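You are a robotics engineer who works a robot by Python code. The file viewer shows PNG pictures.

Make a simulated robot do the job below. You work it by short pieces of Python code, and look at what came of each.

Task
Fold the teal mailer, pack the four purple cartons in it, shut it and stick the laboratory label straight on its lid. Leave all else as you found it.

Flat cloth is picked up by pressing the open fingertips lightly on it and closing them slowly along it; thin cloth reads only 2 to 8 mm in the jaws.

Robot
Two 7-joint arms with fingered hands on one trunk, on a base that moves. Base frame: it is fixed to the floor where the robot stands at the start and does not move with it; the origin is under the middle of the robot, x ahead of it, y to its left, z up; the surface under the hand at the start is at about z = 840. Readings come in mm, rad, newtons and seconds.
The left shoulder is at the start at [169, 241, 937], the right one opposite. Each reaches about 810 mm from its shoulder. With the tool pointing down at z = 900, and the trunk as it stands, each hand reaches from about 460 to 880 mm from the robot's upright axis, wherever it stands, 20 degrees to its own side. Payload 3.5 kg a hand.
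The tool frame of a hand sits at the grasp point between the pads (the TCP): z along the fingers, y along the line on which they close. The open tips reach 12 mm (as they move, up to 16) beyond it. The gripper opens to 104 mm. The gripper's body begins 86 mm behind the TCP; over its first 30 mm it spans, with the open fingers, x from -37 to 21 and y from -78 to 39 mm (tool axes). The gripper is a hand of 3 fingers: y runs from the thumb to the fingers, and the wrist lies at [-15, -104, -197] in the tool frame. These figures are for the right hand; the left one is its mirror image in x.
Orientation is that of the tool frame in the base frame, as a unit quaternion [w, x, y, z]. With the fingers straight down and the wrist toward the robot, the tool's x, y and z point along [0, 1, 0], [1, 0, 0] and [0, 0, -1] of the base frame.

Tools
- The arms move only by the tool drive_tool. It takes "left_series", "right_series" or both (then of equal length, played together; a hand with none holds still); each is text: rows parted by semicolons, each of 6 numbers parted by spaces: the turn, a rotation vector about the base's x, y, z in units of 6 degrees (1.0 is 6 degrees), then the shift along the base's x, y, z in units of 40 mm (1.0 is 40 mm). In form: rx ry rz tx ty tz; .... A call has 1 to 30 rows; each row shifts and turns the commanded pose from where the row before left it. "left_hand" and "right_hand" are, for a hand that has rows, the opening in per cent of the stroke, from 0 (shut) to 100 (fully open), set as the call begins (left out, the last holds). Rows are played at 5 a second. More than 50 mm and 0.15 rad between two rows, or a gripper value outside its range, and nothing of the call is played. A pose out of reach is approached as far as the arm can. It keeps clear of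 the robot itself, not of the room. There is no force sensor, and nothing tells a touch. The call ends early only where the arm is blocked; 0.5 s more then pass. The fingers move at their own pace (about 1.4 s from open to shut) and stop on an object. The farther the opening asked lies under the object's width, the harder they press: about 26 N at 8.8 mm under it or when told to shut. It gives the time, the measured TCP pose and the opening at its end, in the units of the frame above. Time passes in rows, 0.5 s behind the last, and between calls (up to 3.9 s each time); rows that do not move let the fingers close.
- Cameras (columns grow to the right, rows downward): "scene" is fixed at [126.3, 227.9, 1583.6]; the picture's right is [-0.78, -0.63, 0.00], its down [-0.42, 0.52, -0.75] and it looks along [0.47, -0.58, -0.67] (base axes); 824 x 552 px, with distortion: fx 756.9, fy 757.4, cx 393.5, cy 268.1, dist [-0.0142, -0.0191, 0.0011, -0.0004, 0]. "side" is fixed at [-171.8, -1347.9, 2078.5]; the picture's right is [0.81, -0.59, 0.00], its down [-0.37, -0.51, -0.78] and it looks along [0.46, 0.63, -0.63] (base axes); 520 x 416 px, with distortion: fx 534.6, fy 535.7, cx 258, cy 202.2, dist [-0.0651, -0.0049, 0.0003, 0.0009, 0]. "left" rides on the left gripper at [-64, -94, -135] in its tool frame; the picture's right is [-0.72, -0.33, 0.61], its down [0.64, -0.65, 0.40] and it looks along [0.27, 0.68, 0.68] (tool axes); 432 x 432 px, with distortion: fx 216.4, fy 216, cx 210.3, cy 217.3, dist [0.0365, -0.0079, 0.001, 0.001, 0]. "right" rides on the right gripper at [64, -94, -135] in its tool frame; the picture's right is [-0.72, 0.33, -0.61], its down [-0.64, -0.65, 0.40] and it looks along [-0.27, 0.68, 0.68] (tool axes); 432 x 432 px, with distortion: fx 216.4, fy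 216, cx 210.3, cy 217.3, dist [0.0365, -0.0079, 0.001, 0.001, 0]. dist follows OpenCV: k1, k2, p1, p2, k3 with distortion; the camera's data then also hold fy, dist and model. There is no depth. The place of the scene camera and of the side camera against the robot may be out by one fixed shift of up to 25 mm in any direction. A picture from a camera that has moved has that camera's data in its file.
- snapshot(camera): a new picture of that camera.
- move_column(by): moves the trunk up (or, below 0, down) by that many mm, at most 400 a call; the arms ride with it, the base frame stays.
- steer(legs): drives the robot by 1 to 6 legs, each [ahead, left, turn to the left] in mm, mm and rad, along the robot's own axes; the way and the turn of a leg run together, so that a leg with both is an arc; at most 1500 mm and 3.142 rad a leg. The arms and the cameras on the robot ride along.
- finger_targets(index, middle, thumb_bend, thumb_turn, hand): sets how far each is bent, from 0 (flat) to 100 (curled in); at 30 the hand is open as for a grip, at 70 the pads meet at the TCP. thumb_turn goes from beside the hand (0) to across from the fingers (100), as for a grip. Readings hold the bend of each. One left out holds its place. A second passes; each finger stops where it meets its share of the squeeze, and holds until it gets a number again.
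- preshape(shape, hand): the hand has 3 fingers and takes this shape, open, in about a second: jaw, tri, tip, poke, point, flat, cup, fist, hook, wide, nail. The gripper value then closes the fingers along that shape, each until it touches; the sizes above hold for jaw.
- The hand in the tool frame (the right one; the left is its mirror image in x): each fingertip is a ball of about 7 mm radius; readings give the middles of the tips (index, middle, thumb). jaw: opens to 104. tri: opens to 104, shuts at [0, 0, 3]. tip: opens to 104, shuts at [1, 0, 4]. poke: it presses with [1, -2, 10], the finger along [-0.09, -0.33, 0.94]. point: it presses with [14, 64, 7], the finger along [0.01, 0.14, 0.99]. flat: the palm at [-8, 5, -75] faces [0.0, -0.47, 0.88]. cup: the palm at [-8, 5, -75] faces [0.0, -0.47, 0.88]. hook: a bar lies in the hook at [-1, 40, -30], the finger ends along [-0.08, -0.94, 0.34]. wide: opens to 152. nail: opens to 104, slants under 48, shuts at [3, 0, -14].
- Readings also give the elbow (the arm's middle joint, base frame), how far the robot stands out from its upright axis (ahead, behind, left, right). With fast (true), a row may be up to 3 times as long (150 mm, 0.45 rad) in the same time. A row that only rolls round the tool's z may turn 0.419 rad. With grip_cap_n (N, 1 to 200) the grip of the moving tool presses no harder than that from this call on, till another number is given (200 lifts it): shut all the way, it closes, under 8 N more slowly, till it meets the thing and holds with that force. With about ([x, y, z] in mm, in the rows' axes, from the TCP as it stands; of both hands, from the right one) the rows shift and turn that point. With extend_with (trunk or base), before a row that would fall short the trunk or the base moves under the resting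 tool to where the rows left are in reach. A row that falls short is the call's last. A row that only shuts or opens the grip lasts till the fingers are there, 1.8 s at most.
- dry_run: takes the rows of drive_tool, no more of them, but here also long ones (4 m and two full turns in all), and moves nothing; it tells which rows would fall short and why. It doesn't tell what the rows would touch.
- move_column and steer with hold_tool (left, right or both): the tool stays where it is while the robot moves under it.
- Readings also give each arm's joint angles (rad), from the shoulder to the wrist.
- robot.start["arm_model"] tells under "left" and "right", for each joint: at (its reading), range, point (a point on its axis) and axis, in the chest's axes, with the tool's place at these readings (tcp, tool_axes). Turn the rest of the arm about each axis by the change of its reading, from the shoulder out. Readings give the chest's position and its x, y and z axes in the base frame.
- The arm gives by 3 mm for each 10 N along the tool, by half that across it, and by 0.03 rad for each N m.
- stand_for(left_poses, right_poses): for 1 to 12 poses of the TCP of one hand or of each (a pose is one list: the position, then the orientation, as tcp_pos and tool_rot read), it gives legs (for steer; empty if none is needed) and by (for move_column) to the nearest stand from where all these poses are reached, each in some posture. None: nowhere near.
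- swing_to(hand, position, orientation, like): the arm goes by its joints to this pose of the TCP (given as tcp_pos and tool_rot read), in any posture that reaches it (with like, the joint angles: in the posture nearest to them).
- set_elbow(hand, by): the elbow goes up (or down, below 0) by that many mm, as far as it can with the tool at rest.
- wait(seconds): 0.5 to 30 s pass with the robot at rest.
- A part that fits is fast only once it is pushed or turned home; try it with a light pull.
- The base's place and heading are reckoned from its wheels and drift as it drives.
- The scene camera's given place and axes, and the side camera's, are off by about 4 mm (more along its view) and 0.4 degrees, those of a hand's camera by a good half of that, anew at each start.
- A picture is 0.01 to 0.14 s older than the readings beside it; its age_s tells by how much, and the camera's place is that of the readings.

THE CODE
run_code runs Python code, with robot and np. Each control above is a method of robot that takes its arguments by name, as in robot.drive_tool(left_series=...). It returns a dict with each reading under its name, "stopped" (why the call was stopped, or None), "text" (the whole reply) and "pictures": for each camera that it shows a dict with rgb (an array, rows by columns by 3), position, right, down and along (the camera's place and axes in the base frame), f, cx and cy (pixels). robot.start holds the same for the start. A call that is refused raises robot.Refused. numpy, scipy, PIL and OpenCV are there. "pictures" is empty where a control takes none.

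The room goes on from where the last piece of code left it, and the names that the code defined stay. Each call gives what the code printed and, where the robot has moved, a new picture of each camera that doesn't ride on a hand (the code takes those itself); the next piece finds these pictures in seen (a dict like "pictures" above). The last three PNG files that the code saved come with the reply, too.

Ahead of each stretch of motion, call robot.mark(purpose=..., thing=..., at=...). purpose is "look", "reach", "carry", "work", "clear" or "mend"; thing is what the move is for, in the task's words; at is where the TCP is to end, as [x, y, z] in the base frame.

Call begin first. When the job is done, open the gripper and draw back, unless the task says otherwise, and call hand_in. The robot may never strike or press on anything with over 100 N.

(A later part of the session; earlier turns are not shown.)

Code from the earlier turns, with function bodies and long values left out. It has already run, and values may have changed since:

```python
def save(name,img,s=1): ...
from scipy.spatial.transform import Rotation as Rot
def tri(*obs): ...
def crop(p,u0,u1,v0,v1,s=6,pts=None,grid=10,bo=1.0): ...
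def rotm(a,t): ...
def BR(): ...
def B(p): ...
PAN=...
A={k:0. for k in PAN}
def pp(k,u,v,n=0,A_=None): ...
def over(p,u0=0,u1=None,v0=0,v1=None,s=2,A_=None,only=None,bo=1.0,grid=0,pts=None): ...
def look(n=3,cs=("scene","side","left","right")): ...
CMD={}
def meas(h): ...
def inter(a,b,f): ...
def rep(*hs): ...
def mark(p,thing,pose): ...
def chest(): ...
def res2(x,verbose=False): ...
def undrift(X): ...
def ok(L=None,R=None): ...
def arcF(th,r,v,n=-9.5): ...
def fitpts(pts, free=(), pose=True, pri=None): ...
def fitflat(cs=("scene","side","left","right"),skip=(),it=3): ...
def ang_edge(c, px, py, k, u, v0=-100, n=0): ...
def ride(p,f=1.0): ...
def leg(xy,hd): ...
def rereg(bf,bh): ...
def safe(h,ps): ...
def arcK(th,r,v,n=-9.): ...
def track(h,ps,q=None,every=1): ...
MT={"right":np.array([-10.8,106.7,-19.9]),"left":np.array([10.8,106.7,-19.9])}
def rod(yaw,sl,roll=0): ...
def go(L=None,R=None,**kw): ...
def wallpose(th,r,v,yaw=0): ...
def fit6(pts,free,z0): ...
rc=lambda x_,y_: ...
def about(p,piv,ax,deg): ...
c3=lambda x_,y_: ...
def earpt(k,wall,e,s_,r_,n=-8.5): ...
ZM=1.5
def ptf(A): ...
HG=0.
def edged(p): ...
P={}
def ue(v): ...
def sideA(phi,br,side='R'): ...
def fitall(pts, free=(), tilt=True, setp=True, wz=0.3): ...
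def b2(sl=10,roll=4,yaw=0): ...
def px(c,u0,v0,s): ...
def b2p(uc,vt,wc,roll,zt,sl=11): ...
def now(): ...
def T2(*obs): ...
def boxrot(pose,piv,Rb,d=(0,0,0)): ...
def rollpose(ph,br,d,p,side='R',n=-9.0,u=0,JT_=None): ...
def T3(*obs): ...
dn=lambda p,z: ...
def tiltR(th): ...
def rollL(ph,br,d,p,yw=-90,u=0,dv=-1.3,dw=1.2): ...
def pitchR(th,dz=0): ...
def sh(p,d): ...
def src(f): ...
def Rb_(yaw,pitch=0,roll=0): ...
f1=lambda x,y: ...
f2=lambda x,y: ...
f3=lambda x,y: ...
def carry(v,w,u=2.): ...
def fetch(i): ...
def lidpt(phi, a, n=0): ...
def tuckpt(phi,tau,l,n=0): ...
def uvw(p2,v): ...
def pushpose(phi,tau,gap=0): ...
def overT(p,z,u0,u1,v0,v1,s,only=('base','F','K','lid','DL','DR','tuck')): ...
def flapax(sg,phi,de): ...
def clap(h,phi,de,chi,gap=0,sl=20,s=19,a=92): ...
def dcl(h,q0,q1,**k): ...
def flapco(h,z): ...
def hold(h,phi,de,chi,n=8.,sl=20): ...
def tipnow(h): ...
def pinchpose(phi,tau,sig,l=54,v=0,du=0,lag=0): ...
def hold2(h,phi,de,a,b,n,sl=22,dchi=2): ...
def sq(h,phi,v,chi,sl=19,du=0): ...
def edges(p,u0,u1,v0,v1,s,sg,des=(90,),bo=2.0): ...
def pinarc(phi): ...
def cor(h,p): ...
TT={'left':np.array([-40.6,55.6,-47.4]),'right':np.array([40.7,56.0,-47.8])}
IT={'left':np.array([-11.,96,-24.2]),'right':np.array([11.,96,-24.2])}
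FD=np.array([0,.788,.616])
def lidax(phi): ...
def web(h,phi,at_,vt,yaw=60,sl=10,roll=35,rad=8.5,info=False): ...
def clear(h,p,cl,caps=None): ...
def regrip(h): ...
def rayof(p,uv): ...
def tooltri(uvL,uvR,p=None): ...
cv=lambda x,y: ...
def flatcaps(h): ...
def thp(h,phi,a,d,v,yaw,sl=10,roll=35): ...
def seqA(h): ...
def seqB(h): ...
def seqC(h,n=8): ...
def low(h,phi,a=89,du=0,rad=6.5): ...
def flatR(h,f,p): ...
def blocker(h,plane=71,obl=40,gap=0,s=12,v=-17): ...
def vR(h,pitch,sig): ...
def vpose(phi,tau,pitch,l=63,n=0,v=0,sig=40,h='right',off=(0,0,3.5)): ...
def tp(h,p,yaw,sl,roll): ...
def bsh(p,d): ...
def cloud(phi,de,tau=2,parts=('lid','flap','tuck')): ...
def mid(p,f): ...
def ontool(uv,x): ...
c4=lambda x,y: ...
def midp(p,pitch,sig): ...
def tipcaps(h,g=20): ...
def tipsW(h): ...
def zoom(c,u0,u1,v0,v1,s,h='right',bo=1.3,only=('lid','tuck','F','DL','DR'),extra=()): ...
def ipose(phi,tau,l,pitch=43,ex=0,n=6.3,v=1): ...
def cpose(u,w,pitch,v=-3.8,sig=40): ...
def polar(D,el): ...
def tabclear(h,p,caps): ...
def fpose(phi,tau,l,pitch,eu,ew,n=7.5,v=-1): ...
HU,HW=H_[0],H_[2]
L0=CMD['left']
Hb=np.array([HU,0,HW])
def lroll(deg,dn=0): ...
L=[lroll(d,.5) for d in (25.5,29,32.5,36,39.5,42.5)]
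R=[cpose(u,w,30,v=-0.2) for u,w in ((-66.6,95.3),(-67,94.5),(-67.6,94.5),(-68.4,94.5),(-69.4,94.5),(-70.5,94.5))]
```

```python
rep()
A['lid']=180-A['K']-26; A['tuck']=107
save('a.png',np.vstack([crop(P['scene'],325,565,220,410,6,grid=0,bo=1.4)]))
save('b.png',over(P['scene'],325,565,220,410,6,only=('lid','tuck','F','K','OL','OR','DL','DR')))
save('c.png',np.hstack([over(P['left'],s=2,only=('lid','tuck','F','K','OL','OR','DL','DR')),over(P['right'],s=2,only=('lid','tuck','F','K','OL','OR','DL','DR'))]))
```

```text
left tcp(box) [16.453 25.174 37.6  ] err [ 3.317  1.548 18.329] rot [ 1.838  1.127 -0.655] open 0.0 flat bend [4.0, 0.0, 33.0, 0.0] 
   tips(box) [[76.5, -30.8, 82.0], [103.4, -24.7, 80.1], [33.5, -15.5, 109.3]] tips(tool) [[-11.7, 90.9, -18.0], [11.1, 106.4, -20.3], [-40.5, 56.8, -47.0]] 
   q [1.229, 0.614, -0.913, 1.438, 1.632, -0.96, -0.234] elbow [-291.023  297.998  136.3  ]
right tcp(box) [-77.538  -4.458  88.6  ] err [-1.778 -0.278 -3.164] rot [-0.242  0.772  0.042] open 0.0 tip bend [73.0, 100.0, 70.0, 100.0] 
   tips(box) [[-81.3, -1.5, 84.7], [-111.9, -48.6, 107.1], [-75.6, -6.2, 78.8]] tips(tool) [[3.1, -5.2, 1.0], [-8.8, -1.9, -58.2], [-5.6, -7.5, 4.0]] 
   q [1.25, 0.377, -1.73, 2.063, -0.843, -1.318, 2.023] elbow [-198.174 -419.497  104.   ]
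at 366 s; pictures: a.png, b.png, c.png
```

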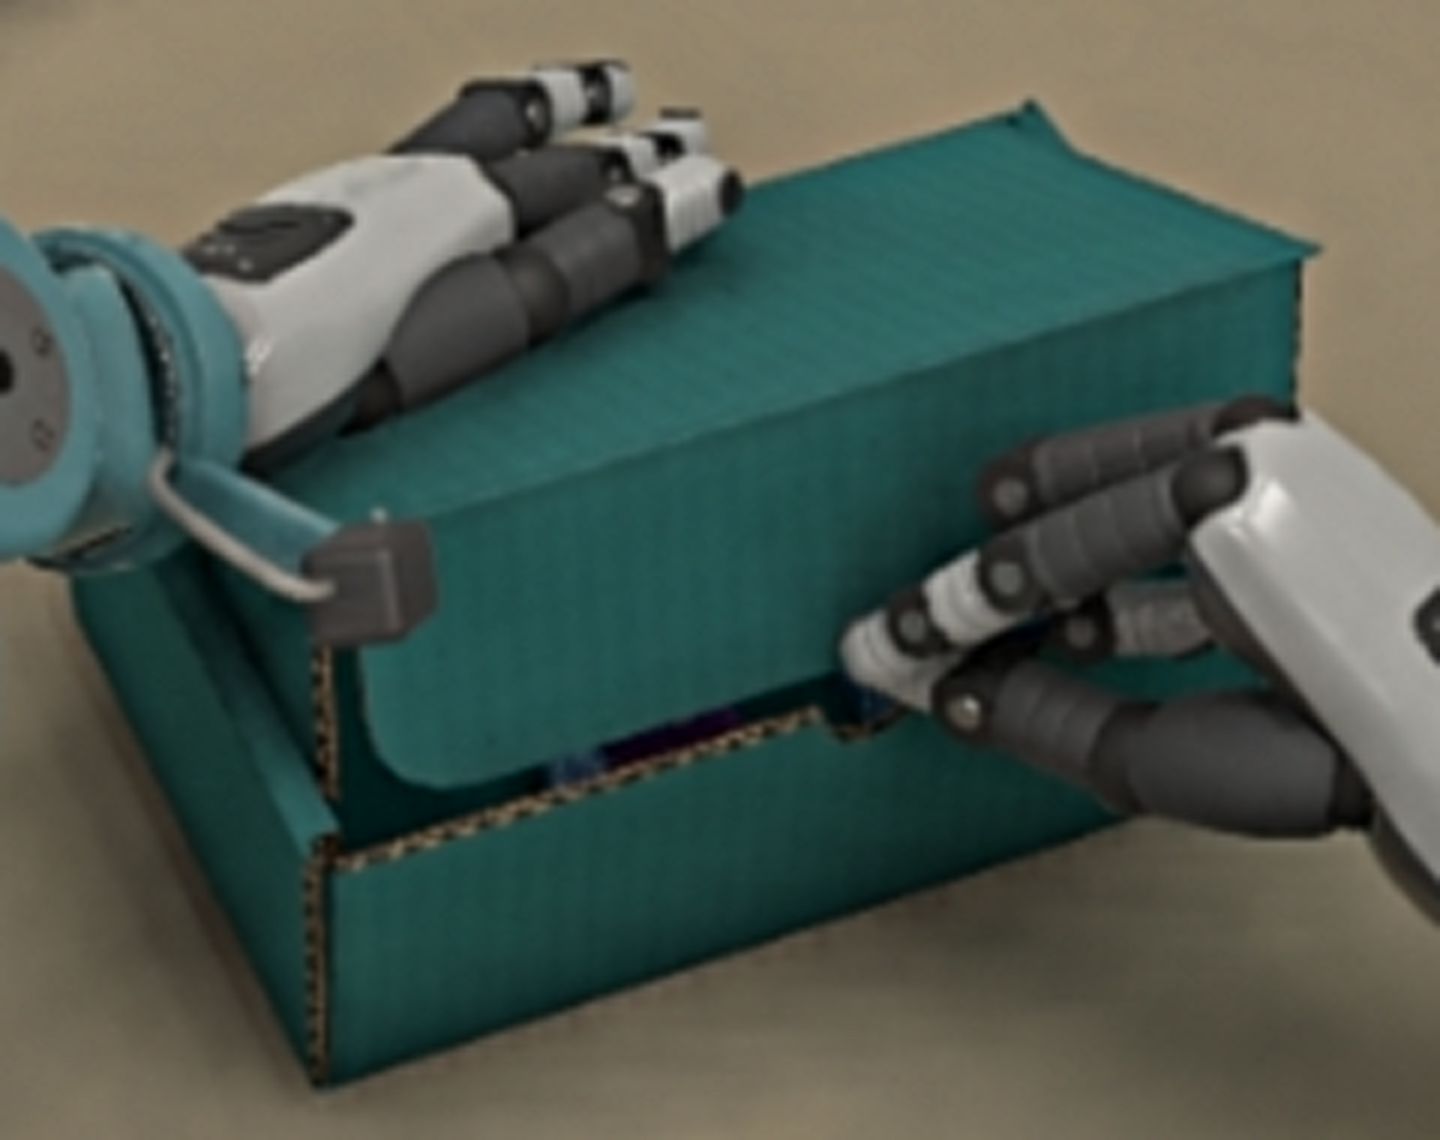

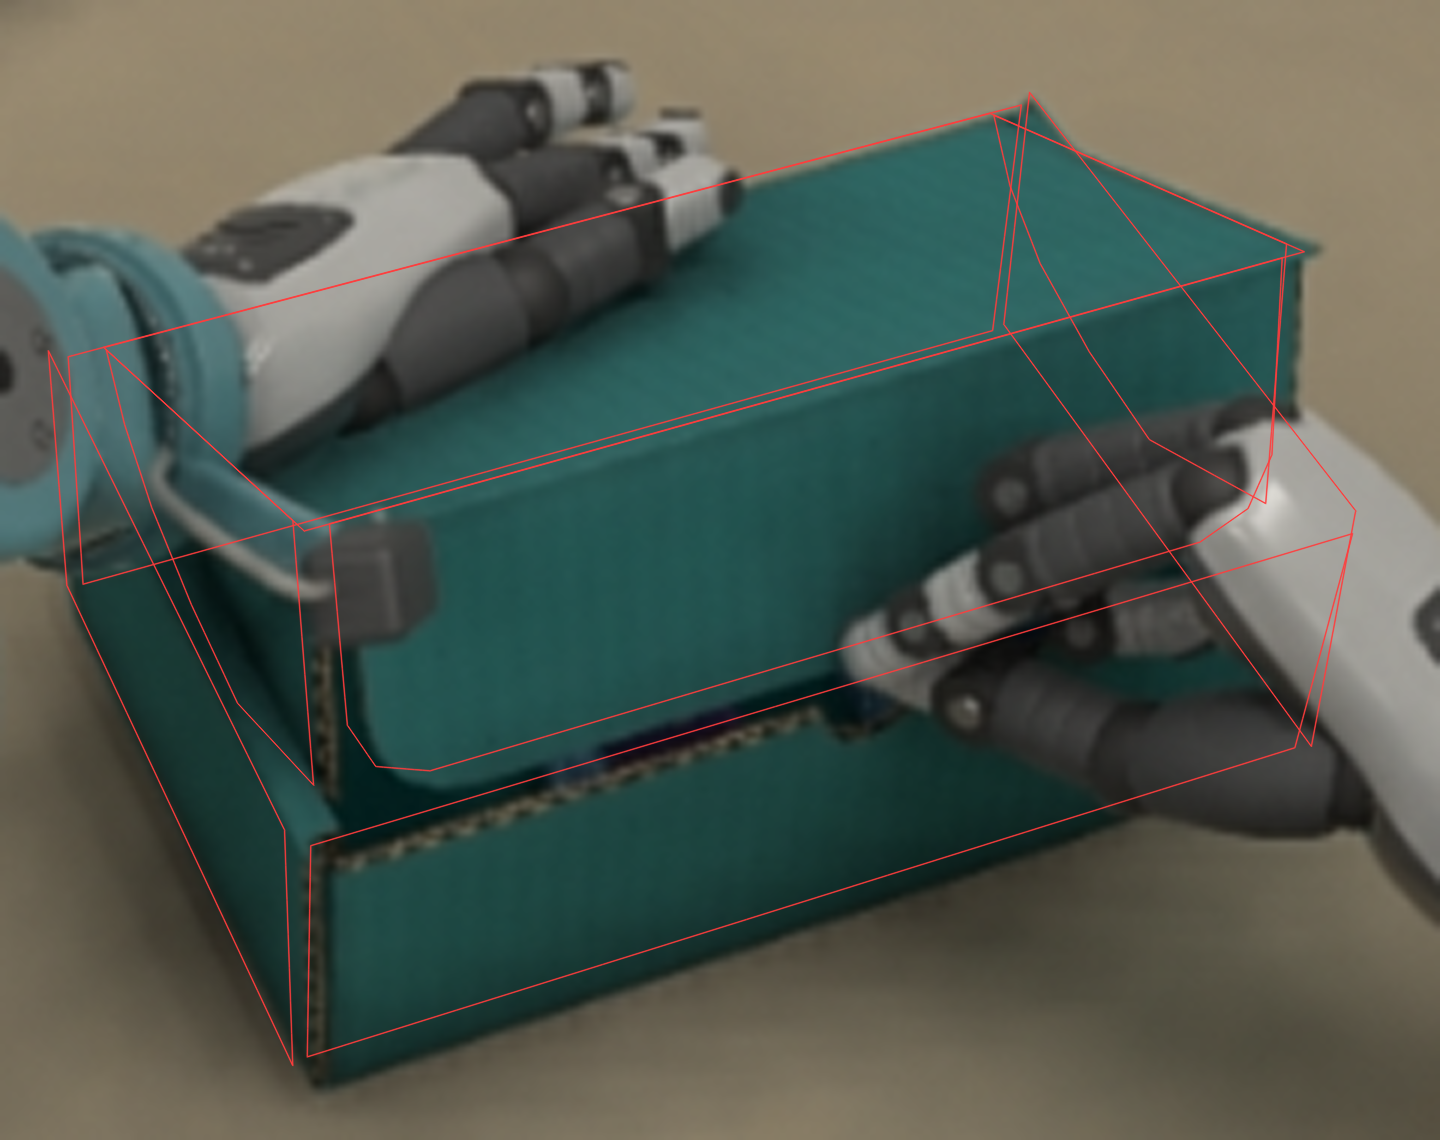

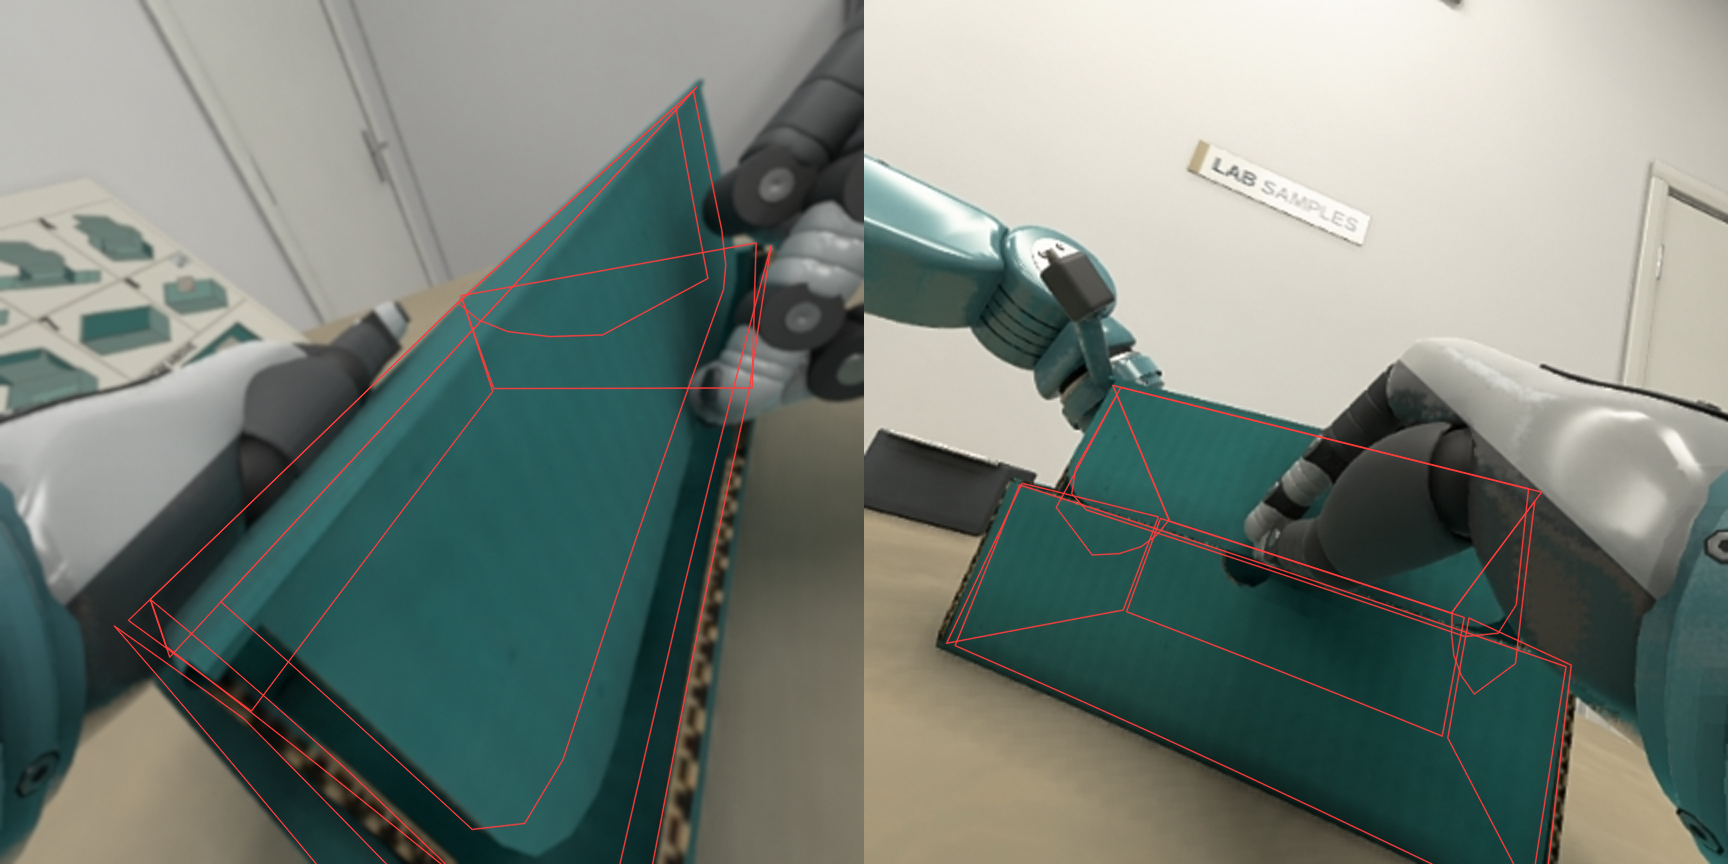

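```python
for k in PAN: print(k,PAN[k][0],PAN[k][1],PAN[k][2],np.round(PAN[k][3],1).tolist())
print(ZM,HG,HU,HW,IT,MT,TT,FD)
print(B(L0[0]),BR().T@L0[1],Hb)
save('a.png',crop(P['side'],190,300,190,300,10,grid=0,bo=1.4))
save('b.png',crop(P['left'],0,432,0,432,3,grid=0,bo=1.5))
save('c.png',crop(P['right'],20,380,160,432,4,grid=0,bo=1.5))
```

```text
base None None None [[-72.0, -117.5], [72.0, -117.5], [72.0, 117.5], [-72.0, 117.5]]
F base (-72, 0) (0, 1, 0) [[-72, -114], [-143, -114], [-143, 114], [-72, 114]]
K base (72, 0) (0, -1, 0) [[72, -114], [143, -114], [143, 114], [72, 114]]
FL F (0, 114) (1, 0, 0) [[-76, 114], [-76, 178], [-80, 182], [-126, 182], [-138, 158], [-141, 114]]
FR F (0, -114) (-1, 0, 0) [[-76, -114], [-76, -178], [-80, -182], [-126, -182], [-138, -158], [-141, -114]]
KL K (0, 114) (1, 0, 0) [[76, 114], [76, 178], [80, 182], [126, 182], [138, 158], [141, 114]]
KR K (0, -114) (-1, 0, 0) [[76, -114], [76, -178], [80, -182], [126, -182], [138, -158], [141, -114]]
lid K (143, 0) (0, -1, 0) [[143, -106], [284, -106], [284, 106], [143, 106]]
DL lid (0, 106) (1, 0, 0) [[145, 106], [149, 122], [160, 138], [180, 154], [205, 168], [256, 168], [277, 106]]
DR lid (0, -106) (-1, 0, 0) [[145, -106], [149, -122], [160, -138], [180, -154], [205, -168], [256, -168], [277, -106]]
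tuck lid (284, 0) (0, -1, 0) [[284, -101], [332, -101], [344, -96], [349, -85], [349, 85], [344, 96], [332, 101], [284, 101]]
OL base (0, 117.5) (1, 0, 0) [[-73.0, 117.5], [73.0, 117.5], [73.0, 189.0], [-73.0, 189.0]]
BL OL (0, 189) (1, 0, 0) [[-70, 189], [70, 189], [70, 195], [-70, 195]]
IL BL (0, 195) (1, 0, 0) [[-70, 195], [70, 195], [67, 264], [-67, 264]]
OR base (0, -117.5) (-1, 0, 0) [[-73.0, -117.5], [73.0, -117.5], [73.0, -189.0], [-73.0, -189.0]]
BR OR (0, -189) (-1, 0, 0) [[-70, -189], [70, -189], [70, -195], [-70, -195]]
IR BR (0, -195) (-1, 0, 0) [[-70, -195], [70, -195], [67, -264], [-67, -264]]
1.5 0.0 70.17623744662535 72.4765728261721 {'left': array([-11. ,  96. , -24.2]), 'right': array([ 11. ,  96. , -24.2])} {'right': array([-10.8, 106.7, -19.9]), 'left': array([ 10.8, 106.7, -19.9])} {'left': array([-40.6,  55.6, -47.4]), 'right': array([ 40.7,  56. , -47.8])} [0.    0.788 0.616]
[-7.351 23.626 71.948] [[ 0.249  0.747 -0.616]
 [ 0.643 -0.603 -0.472]
 [-0.724 -0.278 -0.631]] [70.176  0.    72.477]
at 366 s; pictures: a.png, b.png, c.png
```

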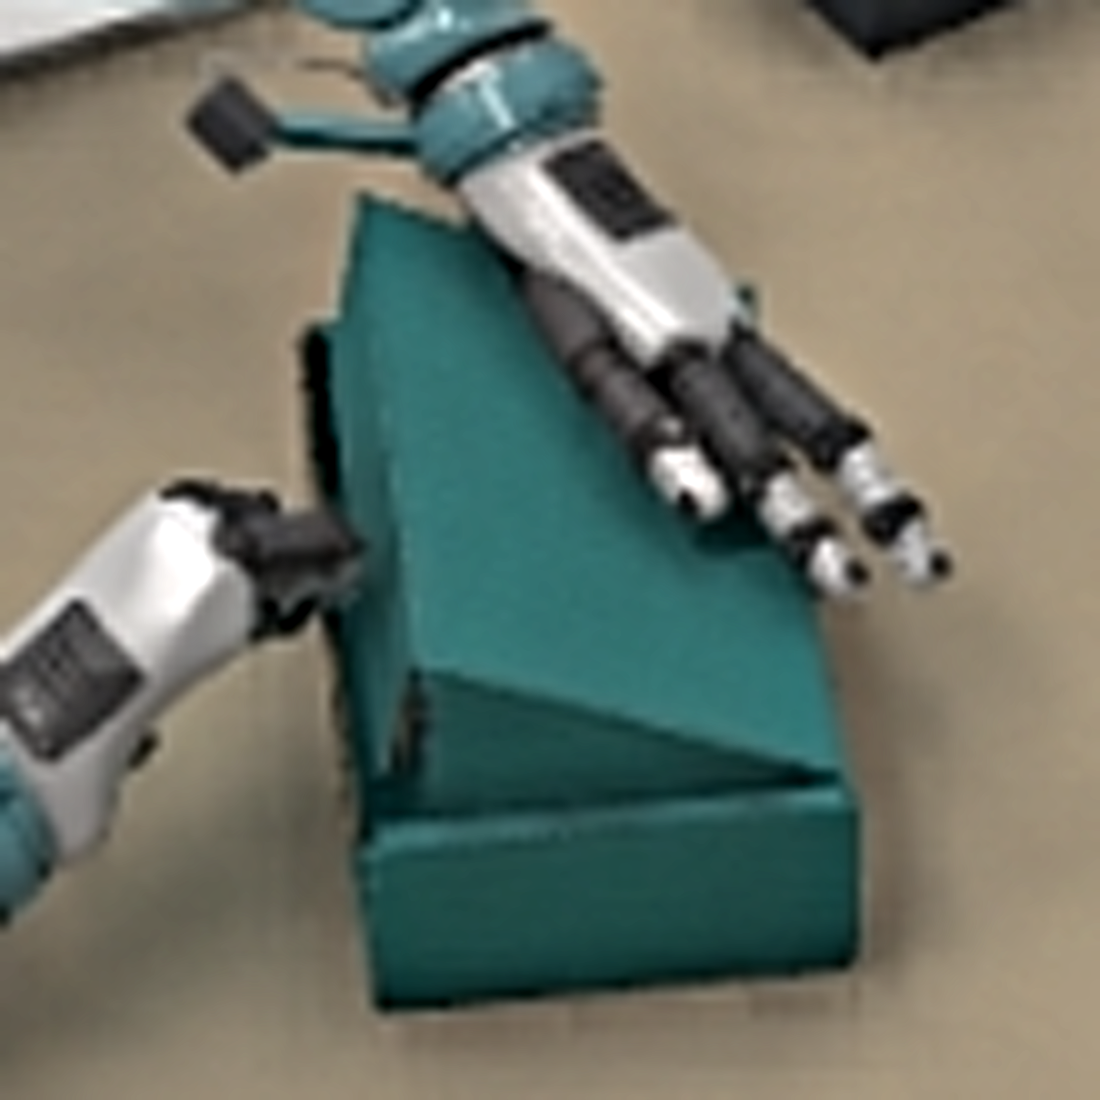

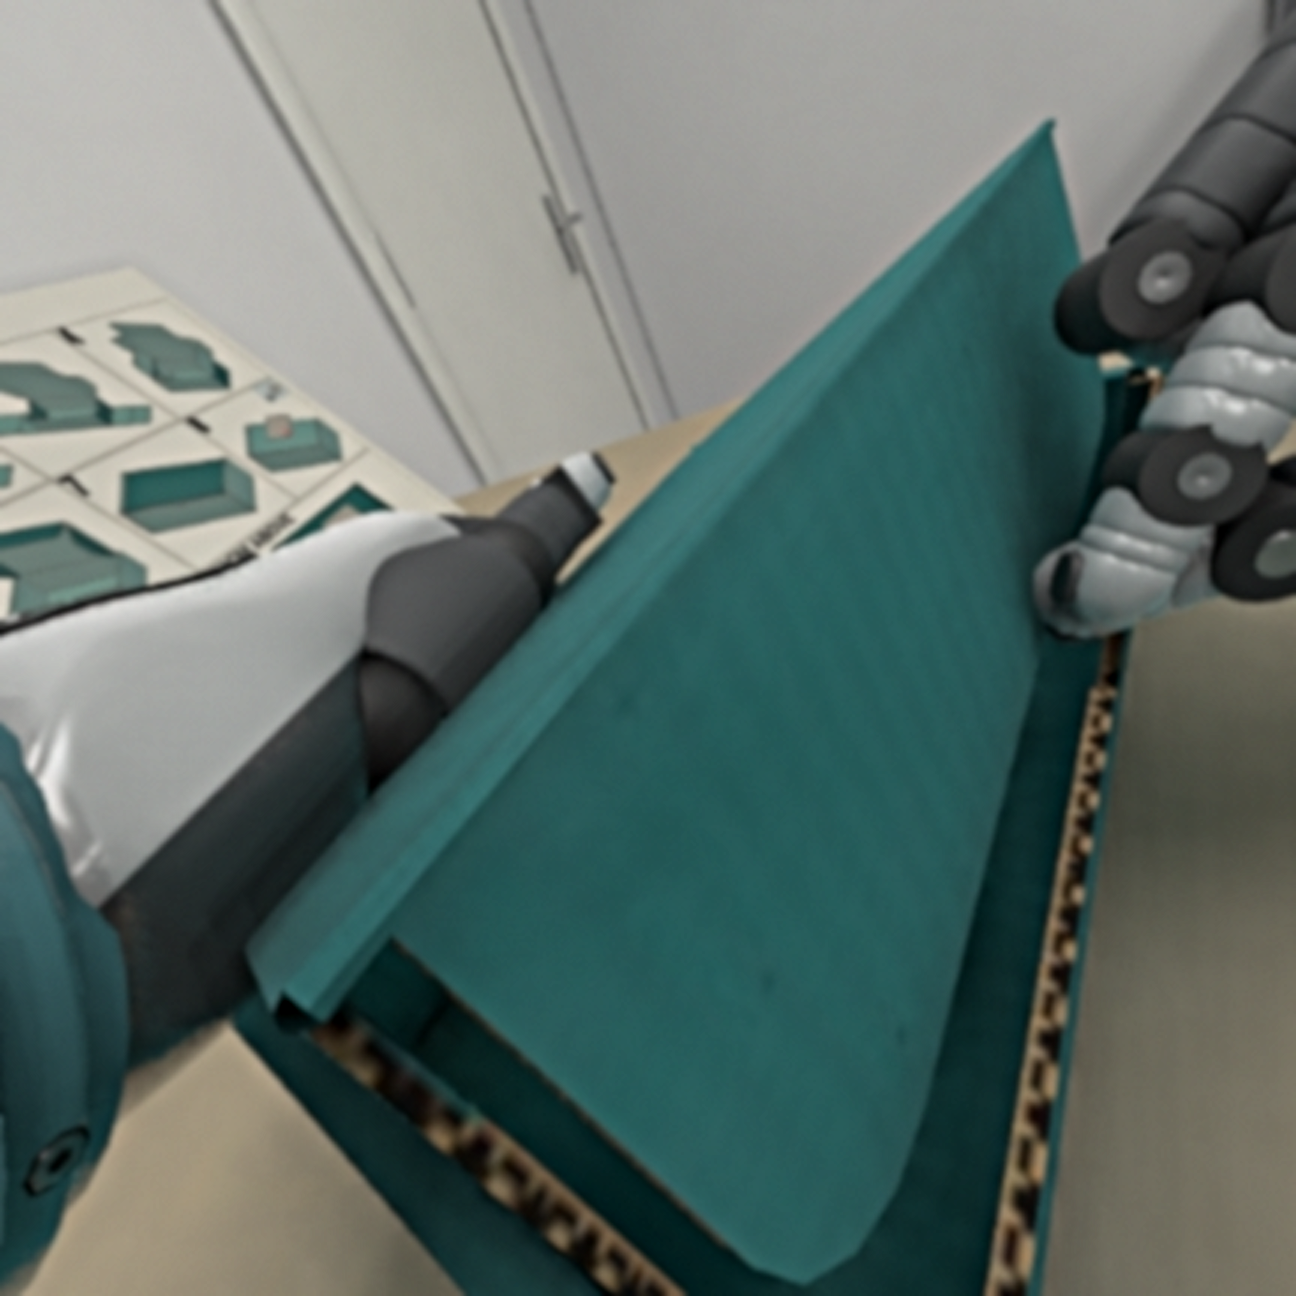

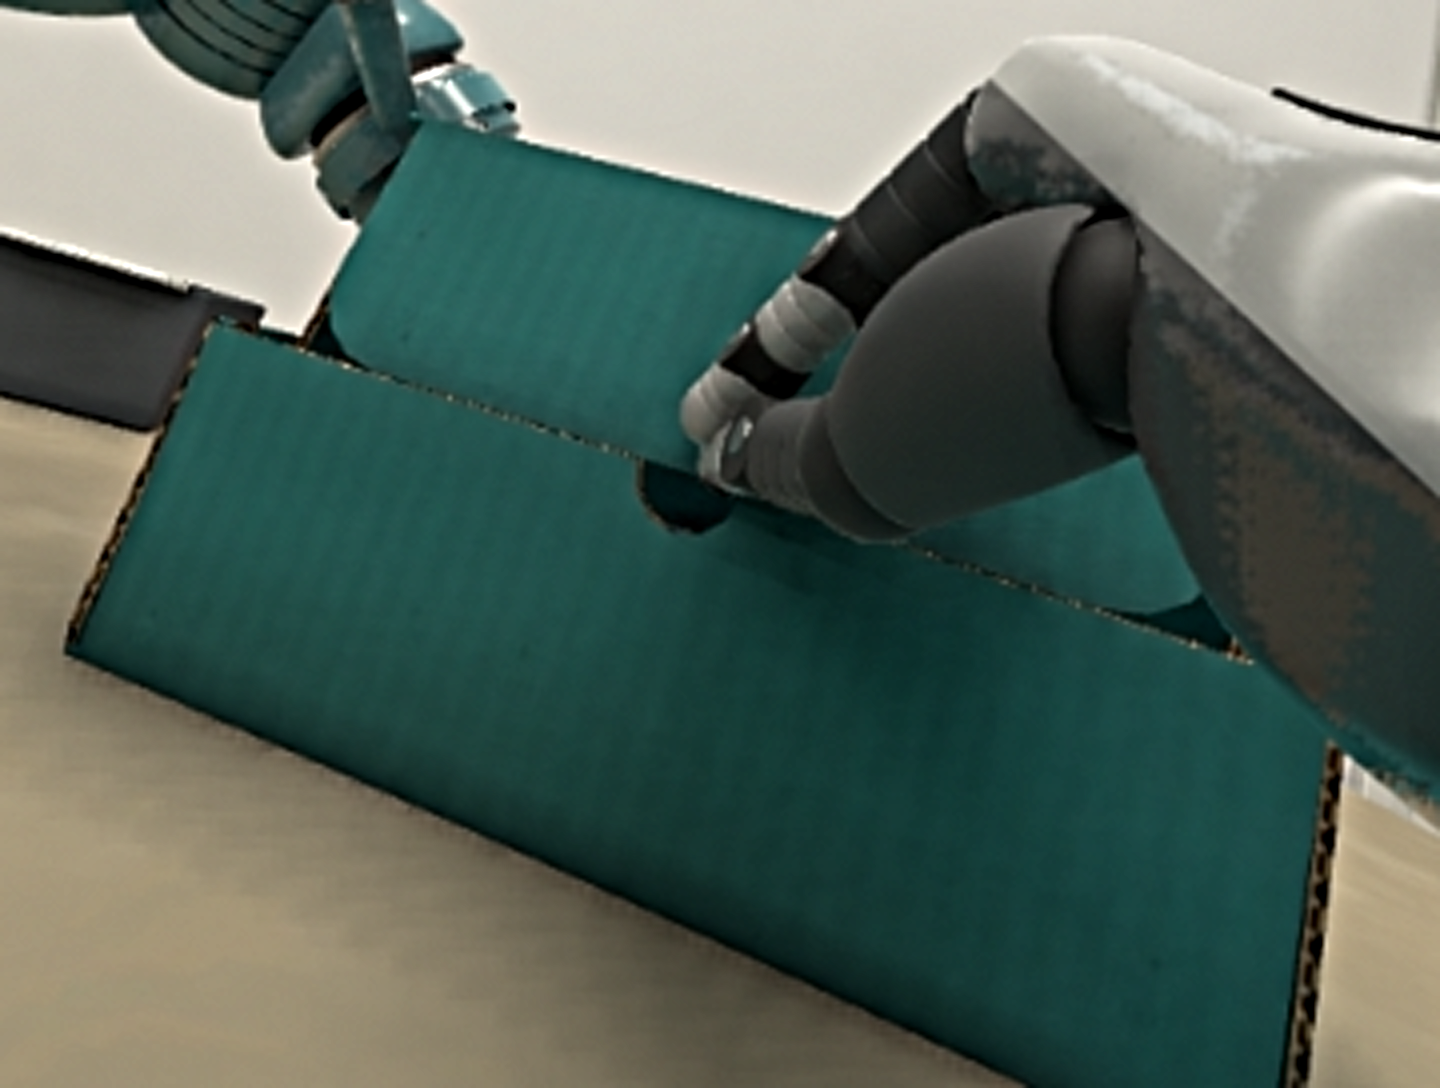

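```python
s_=px('scene',325,220,6); l_=px('left',0,0,3); r_=px('right',20,160,4); d_=px('side',190,190,10)
pts=[s_('F',-143,114,0,328,862),s_('lid',284,-106,-1.5,1322,248),s_('OR',73,-189,-1.5,1032,98),s_('OL',-73,117.5,-1.5,312,1088),s_('tuck',349,85,-1.5,445,788),
 s_('F',-143,12,0,818,712),
 l_('lid',284,106,-1.5,316,1005),l_('lid',284,-106,-1.5,1053,120),l_('tuck',284,101,-1.5,395,935),
 r_('F',-143,114,-1.5,215,322),r_('F',-72,114,-1.5,82,655),r_('lid',284,106,-1.5,418,117),r_('F',-143,12,-1.5,640,462),r_('tuck',349,-85,-1.5,1150,612),
 d_('lid',284,-106,-1.5,415,668),d_('lid',284,106,-1.5,362,192),d_('OR',-73,-117.5,-1.5,378,1008),d_('OR',73,-117.5,-1.5,858,965)]
z=fitall(pts,free=('lid','tuck','F','K'),tilt=True)
print('phi',180-A['K']-A['lid'])
for nm,a in dict(tuckedge=('tuck',349,0,-1.5),wall=('F',-143,0,1.5),wallo=('F',-143,0,-1.5),lidfront=('lid',284,0,0),hinge=('lid',143,0,0),flap=('DL',256,168,0),flap2=('DL',205,168,0)).items(): print(nm,pp(*a))
rep()
save('b.png',over(P['scene'],325,565,220,410,6,only=('lid','tuck','F','K','OL','OR','DL','DR')))
save('c.png',np.hstack([over(P['left'],s=2,only=('lid','tuck','F','K','OL','OR','DL','DR')),over(P['right'],s=2,only=('lid','tuck','F','K','OL','OR','DL','DR'))]))
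```

```text
d [-4.1 -1.5 -0.4] yaw/pitch/roll [ 0.8  1.5 -0.6] {'lid': 61.2, 'tuck': 107.0, 'F': 83.5, 'K': 93.5}
res [('sclid', [-1.5, -0.2]), ('lelid', [-3.0, -0.9]), ('letuck', [7.2, 0.3]), ('rilid', [-1.8, 1.7]), ('riF', [-0.2, -1.6]), ('rituck', [-2.8, 5.6])]
{'O': array([ 501.277, -350.502,  840.   ]), 'ang': np.float64(-0.5100876382374756)}
phi 25.368653335472565
tuckedge [-70.672   0.     68.698]
wall [-78.599   0.     72.209]
wallo [-81.579   0.     71.867]
lidfront [-59.688   0.    132.781]
hinge [67.715  0.    72.371]
flap [-60.951 106.296  64.764]
flap2 [-14.869 106.296  42.913]
left tcp(box) [20.91  26.369 37.6  ] err [ 3.339  1.5   18.329] rot [ 1.854  1.1   -0.655] open 0.0 flat bend [4.0, 0.0, 33.0, 0.0] 
   tips(box) [[80.2, -30.5, 82.0], [107.2, -24.7, 80.1], [37.3, -14.5, 109.3]] tips(tool) [[-11.7, 90.9, -18.0], [11.1, 106.4, -20.3], [-40.5, 56.8, -47.0]] 
   q [1.229, 0.614, -0.913, 1.438, 1.632, -0.96, -0.234] elbow [-282.659  303.532  136.3  ]
right tcp(box) [-73.492  -1.926  88.6  ] err [-1.781 -0.253 -3.164] rot [-0.231  0.775  0.042] open 0.0 tip bend [73.0, 100.0, 70.0, 100.0] 
   tips(box) [[-77.2, 1.1, 84.7], [-108.5, -45.5, 107.1], [-71.6, -3.7, 78.8]] tips(tool) [[3.1, -5.2, 1.0], [-8.8, -1.9, -58.2], [-5.6, -7.5, 4.0]] 
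   q [1.25, 0.377, -1.73, 2.063, -0.843, -1.318, 2.023] elbow [-200.01  -415.209  104.   ]
at 366 s; pictures: b.png, c.png
```

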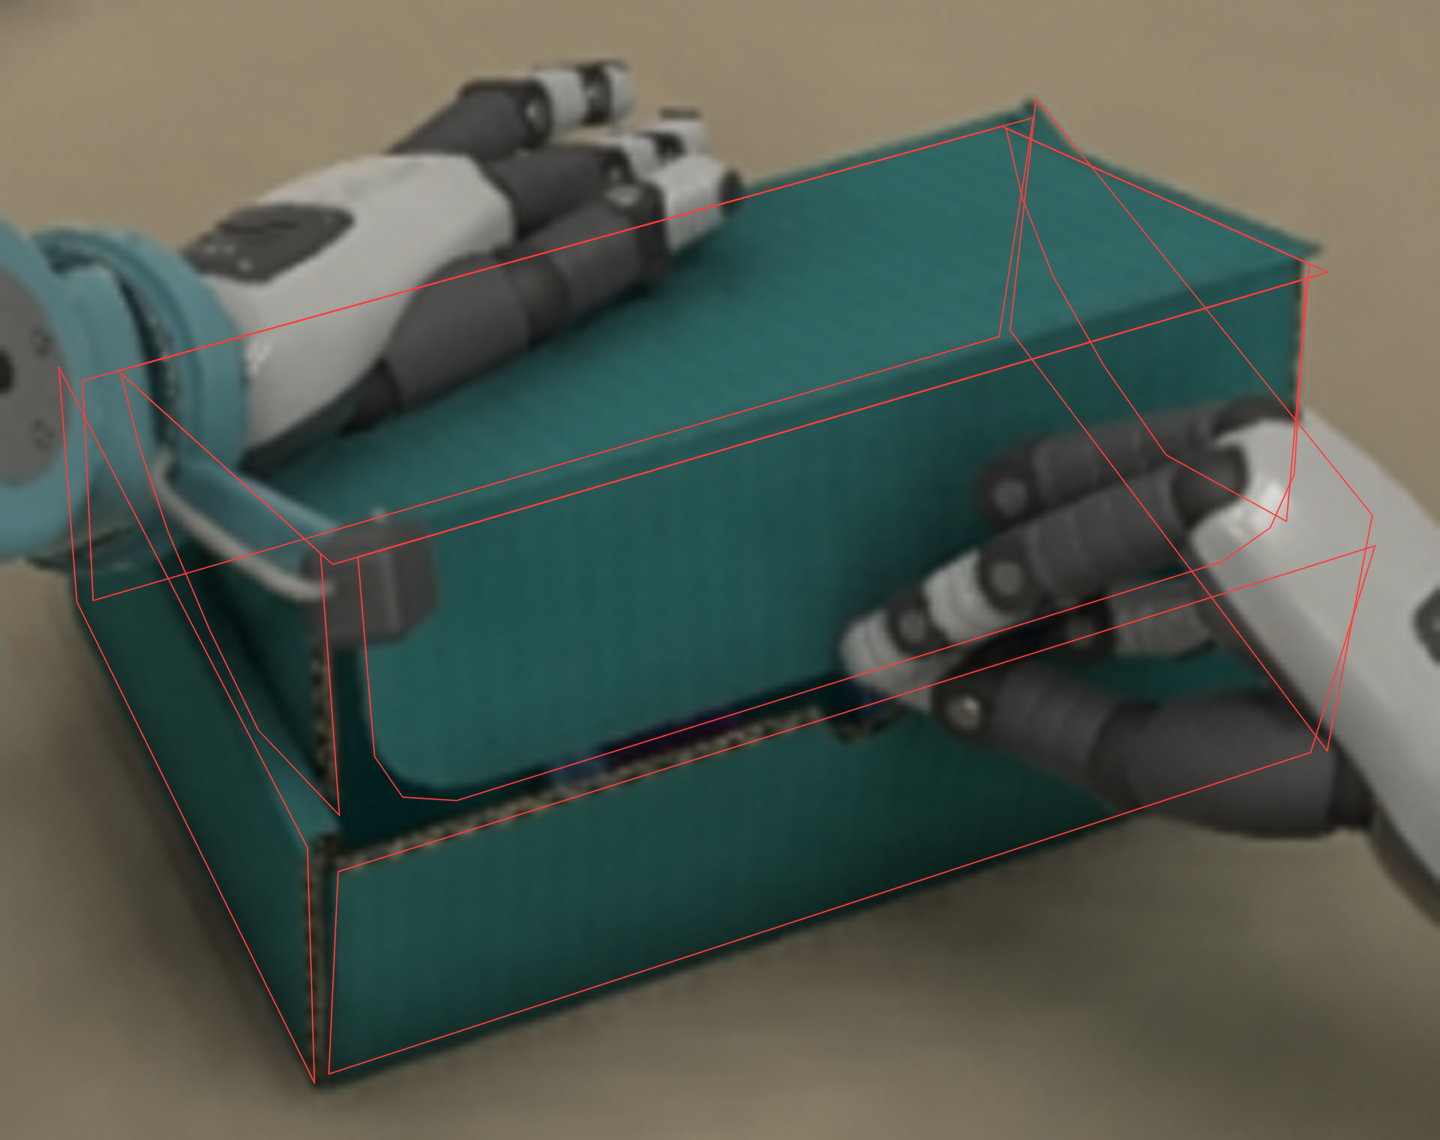

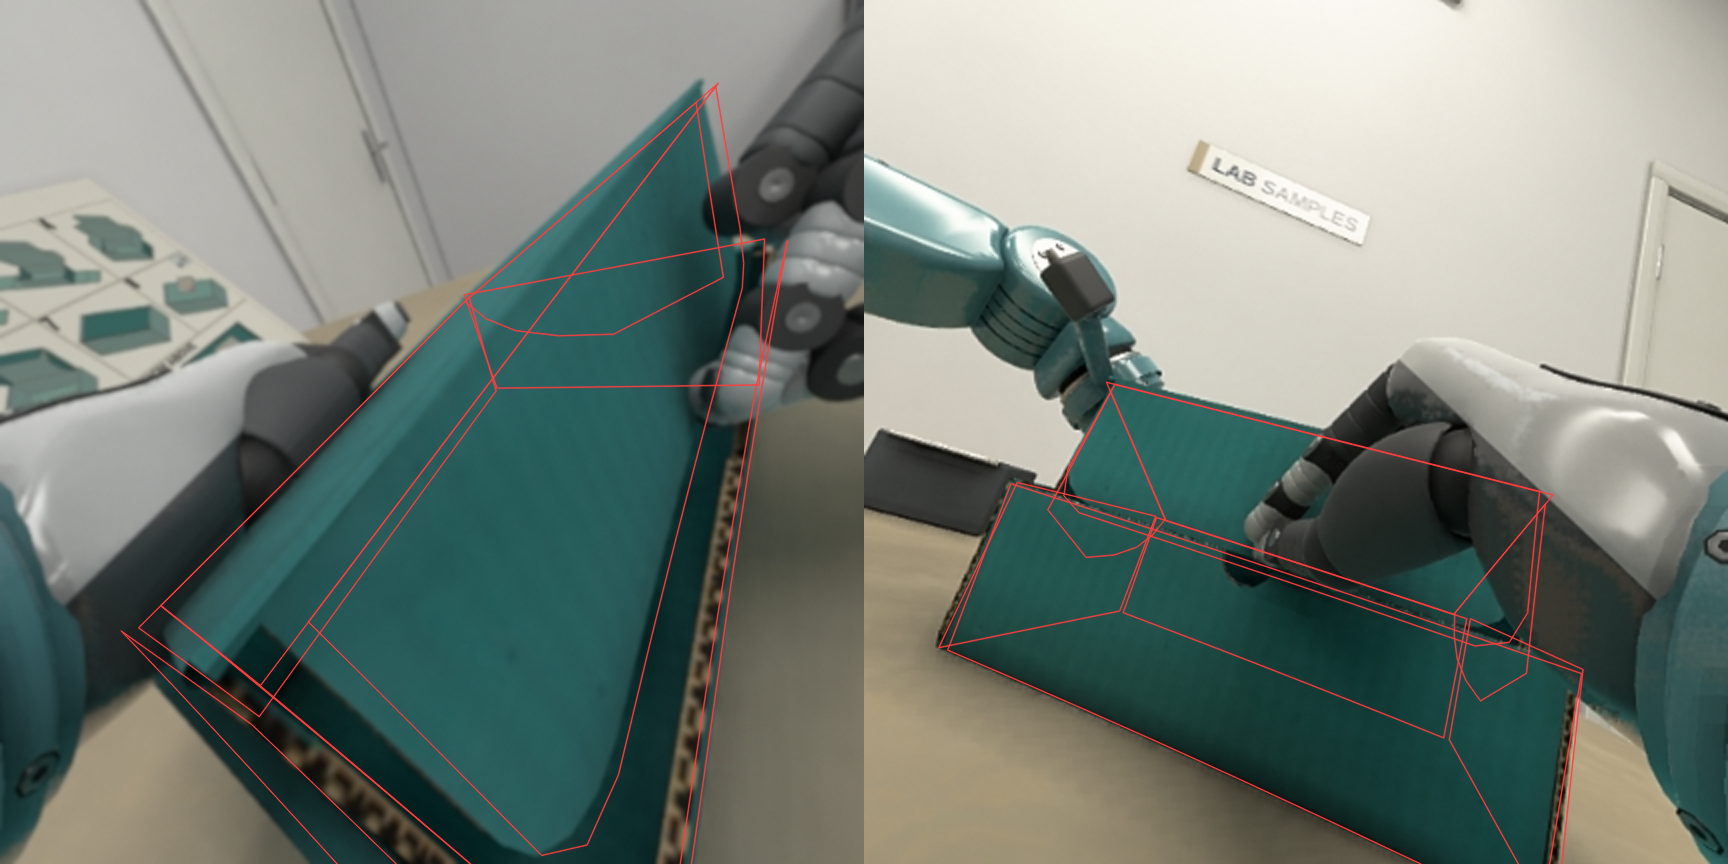

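```python
def uvp(u0,v0,s,x,y): return (u0+x/s-.5,v0+y/s-.5)
def T3(*o):
    X,e=tri(*[(P[c],uv) for c,uv in o]); return np.round(B(X),1),np.round(e,1)
print('midPIP',T3(('scene',uvp(325,220,6,1008,480)),('left',uvp(0,0,3,1092,312)),('side',uvp(190,190,10,340,545))))
print('idxPIP disc',T3(('scene',uvp(325,220,6,1005,578)),('left',uvp(0,0,3,1163,278))))
print('idxDIP disc',T3(('scene',uvp(325,220,6,915,625)),('left',uvp(0,0,3,1203,478))))
print('idxtip',T3(('scene',uvp(325,220,6,868,648)),('left',uvp(0,0,3,1078,592)),('right',uvp(20,160,4,708,410))))
print('lid FL',T3(('left',uvp(0,0,3,316,1005)),('right',uvp(20,160,4,418,117)),('side',uvp(190,190,10,362,192))))
print('lid FR',T3(('left',uvp(0,0,3,1053,120)),('scene',uvp(325,220,6,1322,248)),('side',uvp(190,190,10,415,668))))
print('tuck corner',T3(('left',uvp(0,0,3,857,1255)),('scene',uvp(325,220,6,425,785))))
print('notch L',T3(('left',uvp(0,0,3,1103,690)),('scene',uvp(325,220,6,818,712)),('right',uvp(20,160,4,640,462))))
print('thumb ball',T3(('left',uvp(0,0,3,400,715)),('scene',uvp(325,220,6,372,395))))
cl=cloud(25.5,90,107,('lid','tuck','box'))
print(clear('left',meas('left'),cl)); print(clear('right',meas('right'),cl,tipcaps('right',0)))
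pl=meas('left'); Rb=BR().T@pl[1]; print(Rb, 'palm pt',B(pl[0])+Rb@[8,5,-75],'normal',Rb@[0,-.616,.788],'finger dir',Rb@FD,'wrist',B(pl[0])+Rb@[15,-104,-197],'cam',B(pl[0])+Rb@[-64,-94,-135])
save('a.png',crop(P['right'],170,260,240,310,14,grid=0,bo=1.5))
save('b.png',crop(P['left'],320,432,60,250,7,grid=0,bo=1.5))
```

```text
midPIP (array([-72.1, -30.7, 114.6]), array([0.7, 1.1, 1.4]))
idxPIP disc (array([-86. , -20.7, 115.2]), array([7.6, 7.6]))
idxDIP disc (array([-86.7,  -3.4,  98.4]), array([0.4, 0.4]))
idxtip (array([-75. ,   2.4,  84.5]), array([2.4, 2.2, 1.6]))
lid FL (array([-56. , 106.7, 135.8]), array([1.4, 1. , 0.6]))
lid FR (array([ -55.6, -107. ,  135.2]), array([0.4, 0.2, 0.6]))
tuck corner (array([-67.8,  93.9,  75. ]), array([2.7, 2.7]))
notch L (array([-77.8,  12.4,  71.9]), array([0.9, 0.9, 0.5]))
thumb ball (array([ -2.4,  76.1, 115.1]), array([0.8, 0.8]))
{'index': 'lid 12', 'middle': 'lid 16', 'thumb': 'lid 10', 'palm': 'lid 5', 'cam': 'tuck 12'}
{'index': 'tuck -4', 'index2': 'tuck 11', 'middle': 'tuck 1', 'thumb': 'tuck 1', 'palm': 'tuck 40', 'cam': 'box 145'}
[[ 0.682  0.729 -0.057]
 [ 0.637 -0.631 -0.442]
 [-0.358  0.266 -0.895]] palm pt [ 34.279  61.483 103.191] normal [-0.494  0.04  -0.869] finger dir [ 0.539 -0.77  -0.342] wrist [-33.438 188.704 180.93 ] cam [-83.588 104.633 156.393]
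at 366 s; pictures: a.png, b.png
```

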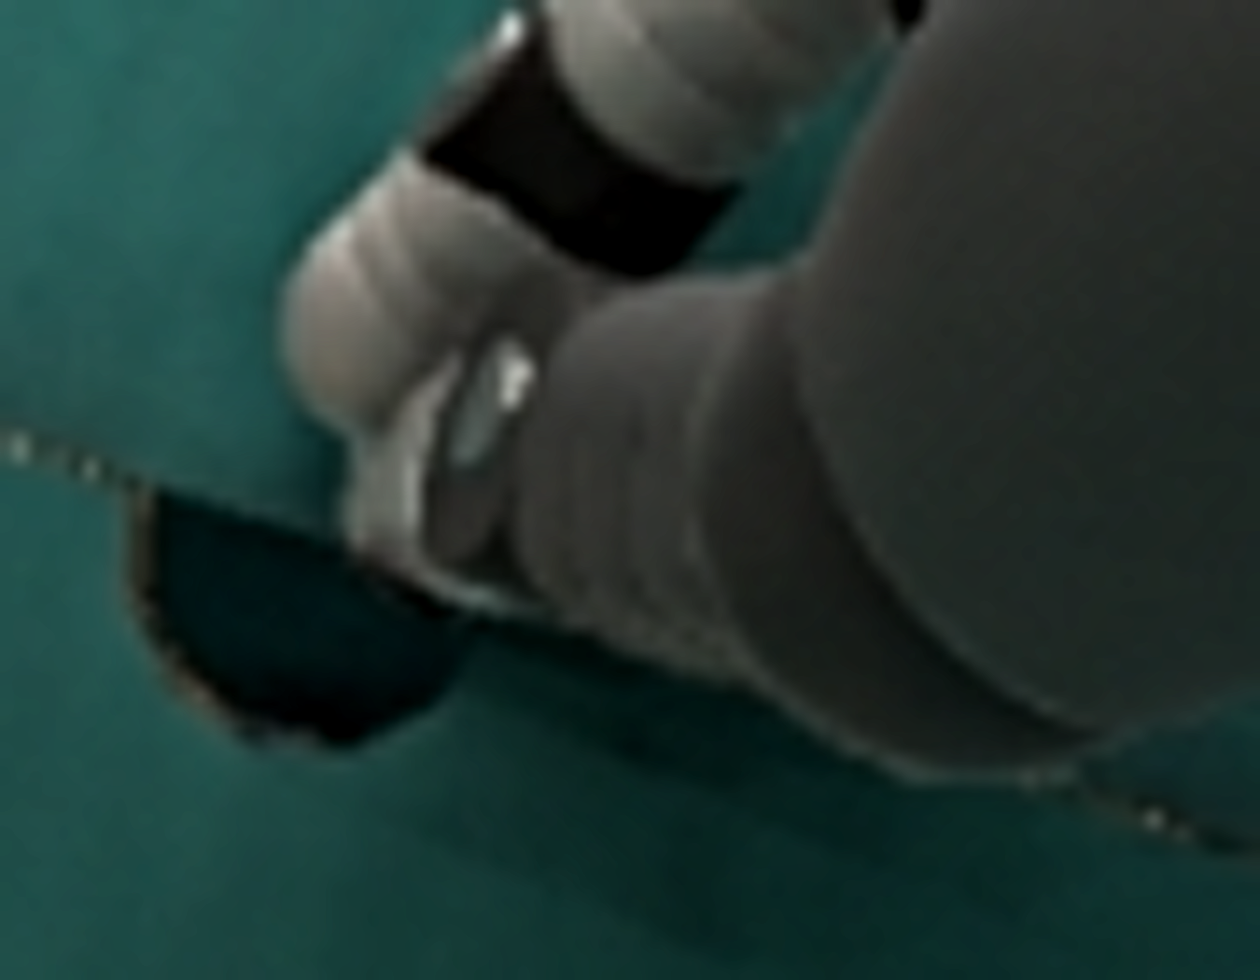

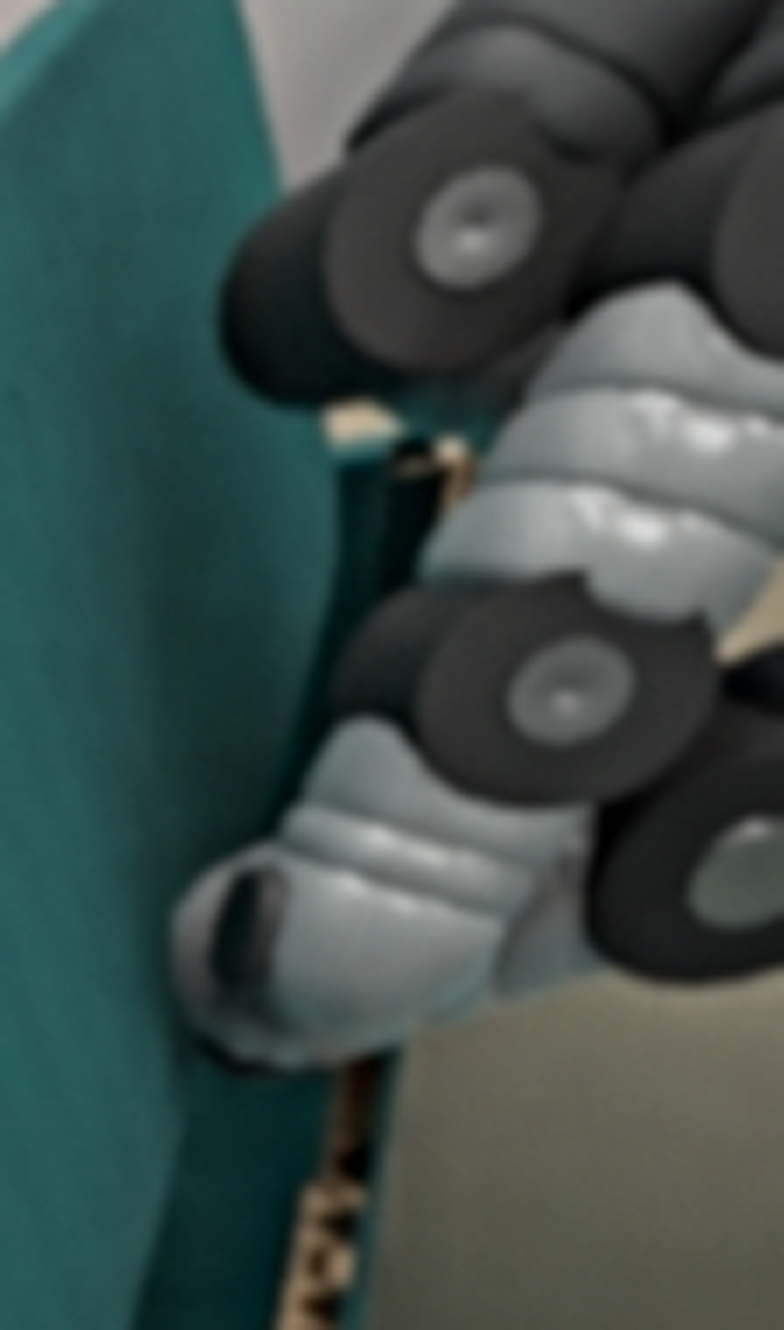

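```python
A['K']=91.5; A['lid']=180-91.5-26.3
piv=np.array([-70.5,-3.7,80.])
Rb=rotm([0,1,0],np.radians(-6))@rotm([0,0,1],np.radians(-20))
tgt=boxrot(CMD['right'],piv,Rb,(-0.5,1.5,2))
print(piv+Rb@(np.array([-72.1,-30.7,114.6])-piv))
R_=[inter(CMD['right'],tgt,f) for f in np.linspace(0,1,7)[1:]]
R_=[boxrot(CMD['right'],piv,Rot.from_rotvec(Rot.from_matrix(Rb).as_rotvec()*f).as_matrix(),np.array([-0.5,1.5,2])*f) for f in np.linspace(0,1,7)[1:]]
print(ok(None,R_))
for o in ([-15,-104,-197],[64,-94,-135]): print(tgt[0]+tgt[1]@o)
print([ (j['range']) for j in robot.start['arm_model']['right']['joints']] if 'joints' in robot.start['arm_model']['right'] else robot.start['arm_model']['right'].keys())
```

```text
[-84.796 -28.524 113.288]
True
[ 222.861 -271.552  892.162]
[ 300.057 -208.113  906.347]
dict_keys(['at', 'range', 'point', 'axis', 'slides', 'tcp', 'tool_axes'])
at 366 s; pictures: scene, side
```

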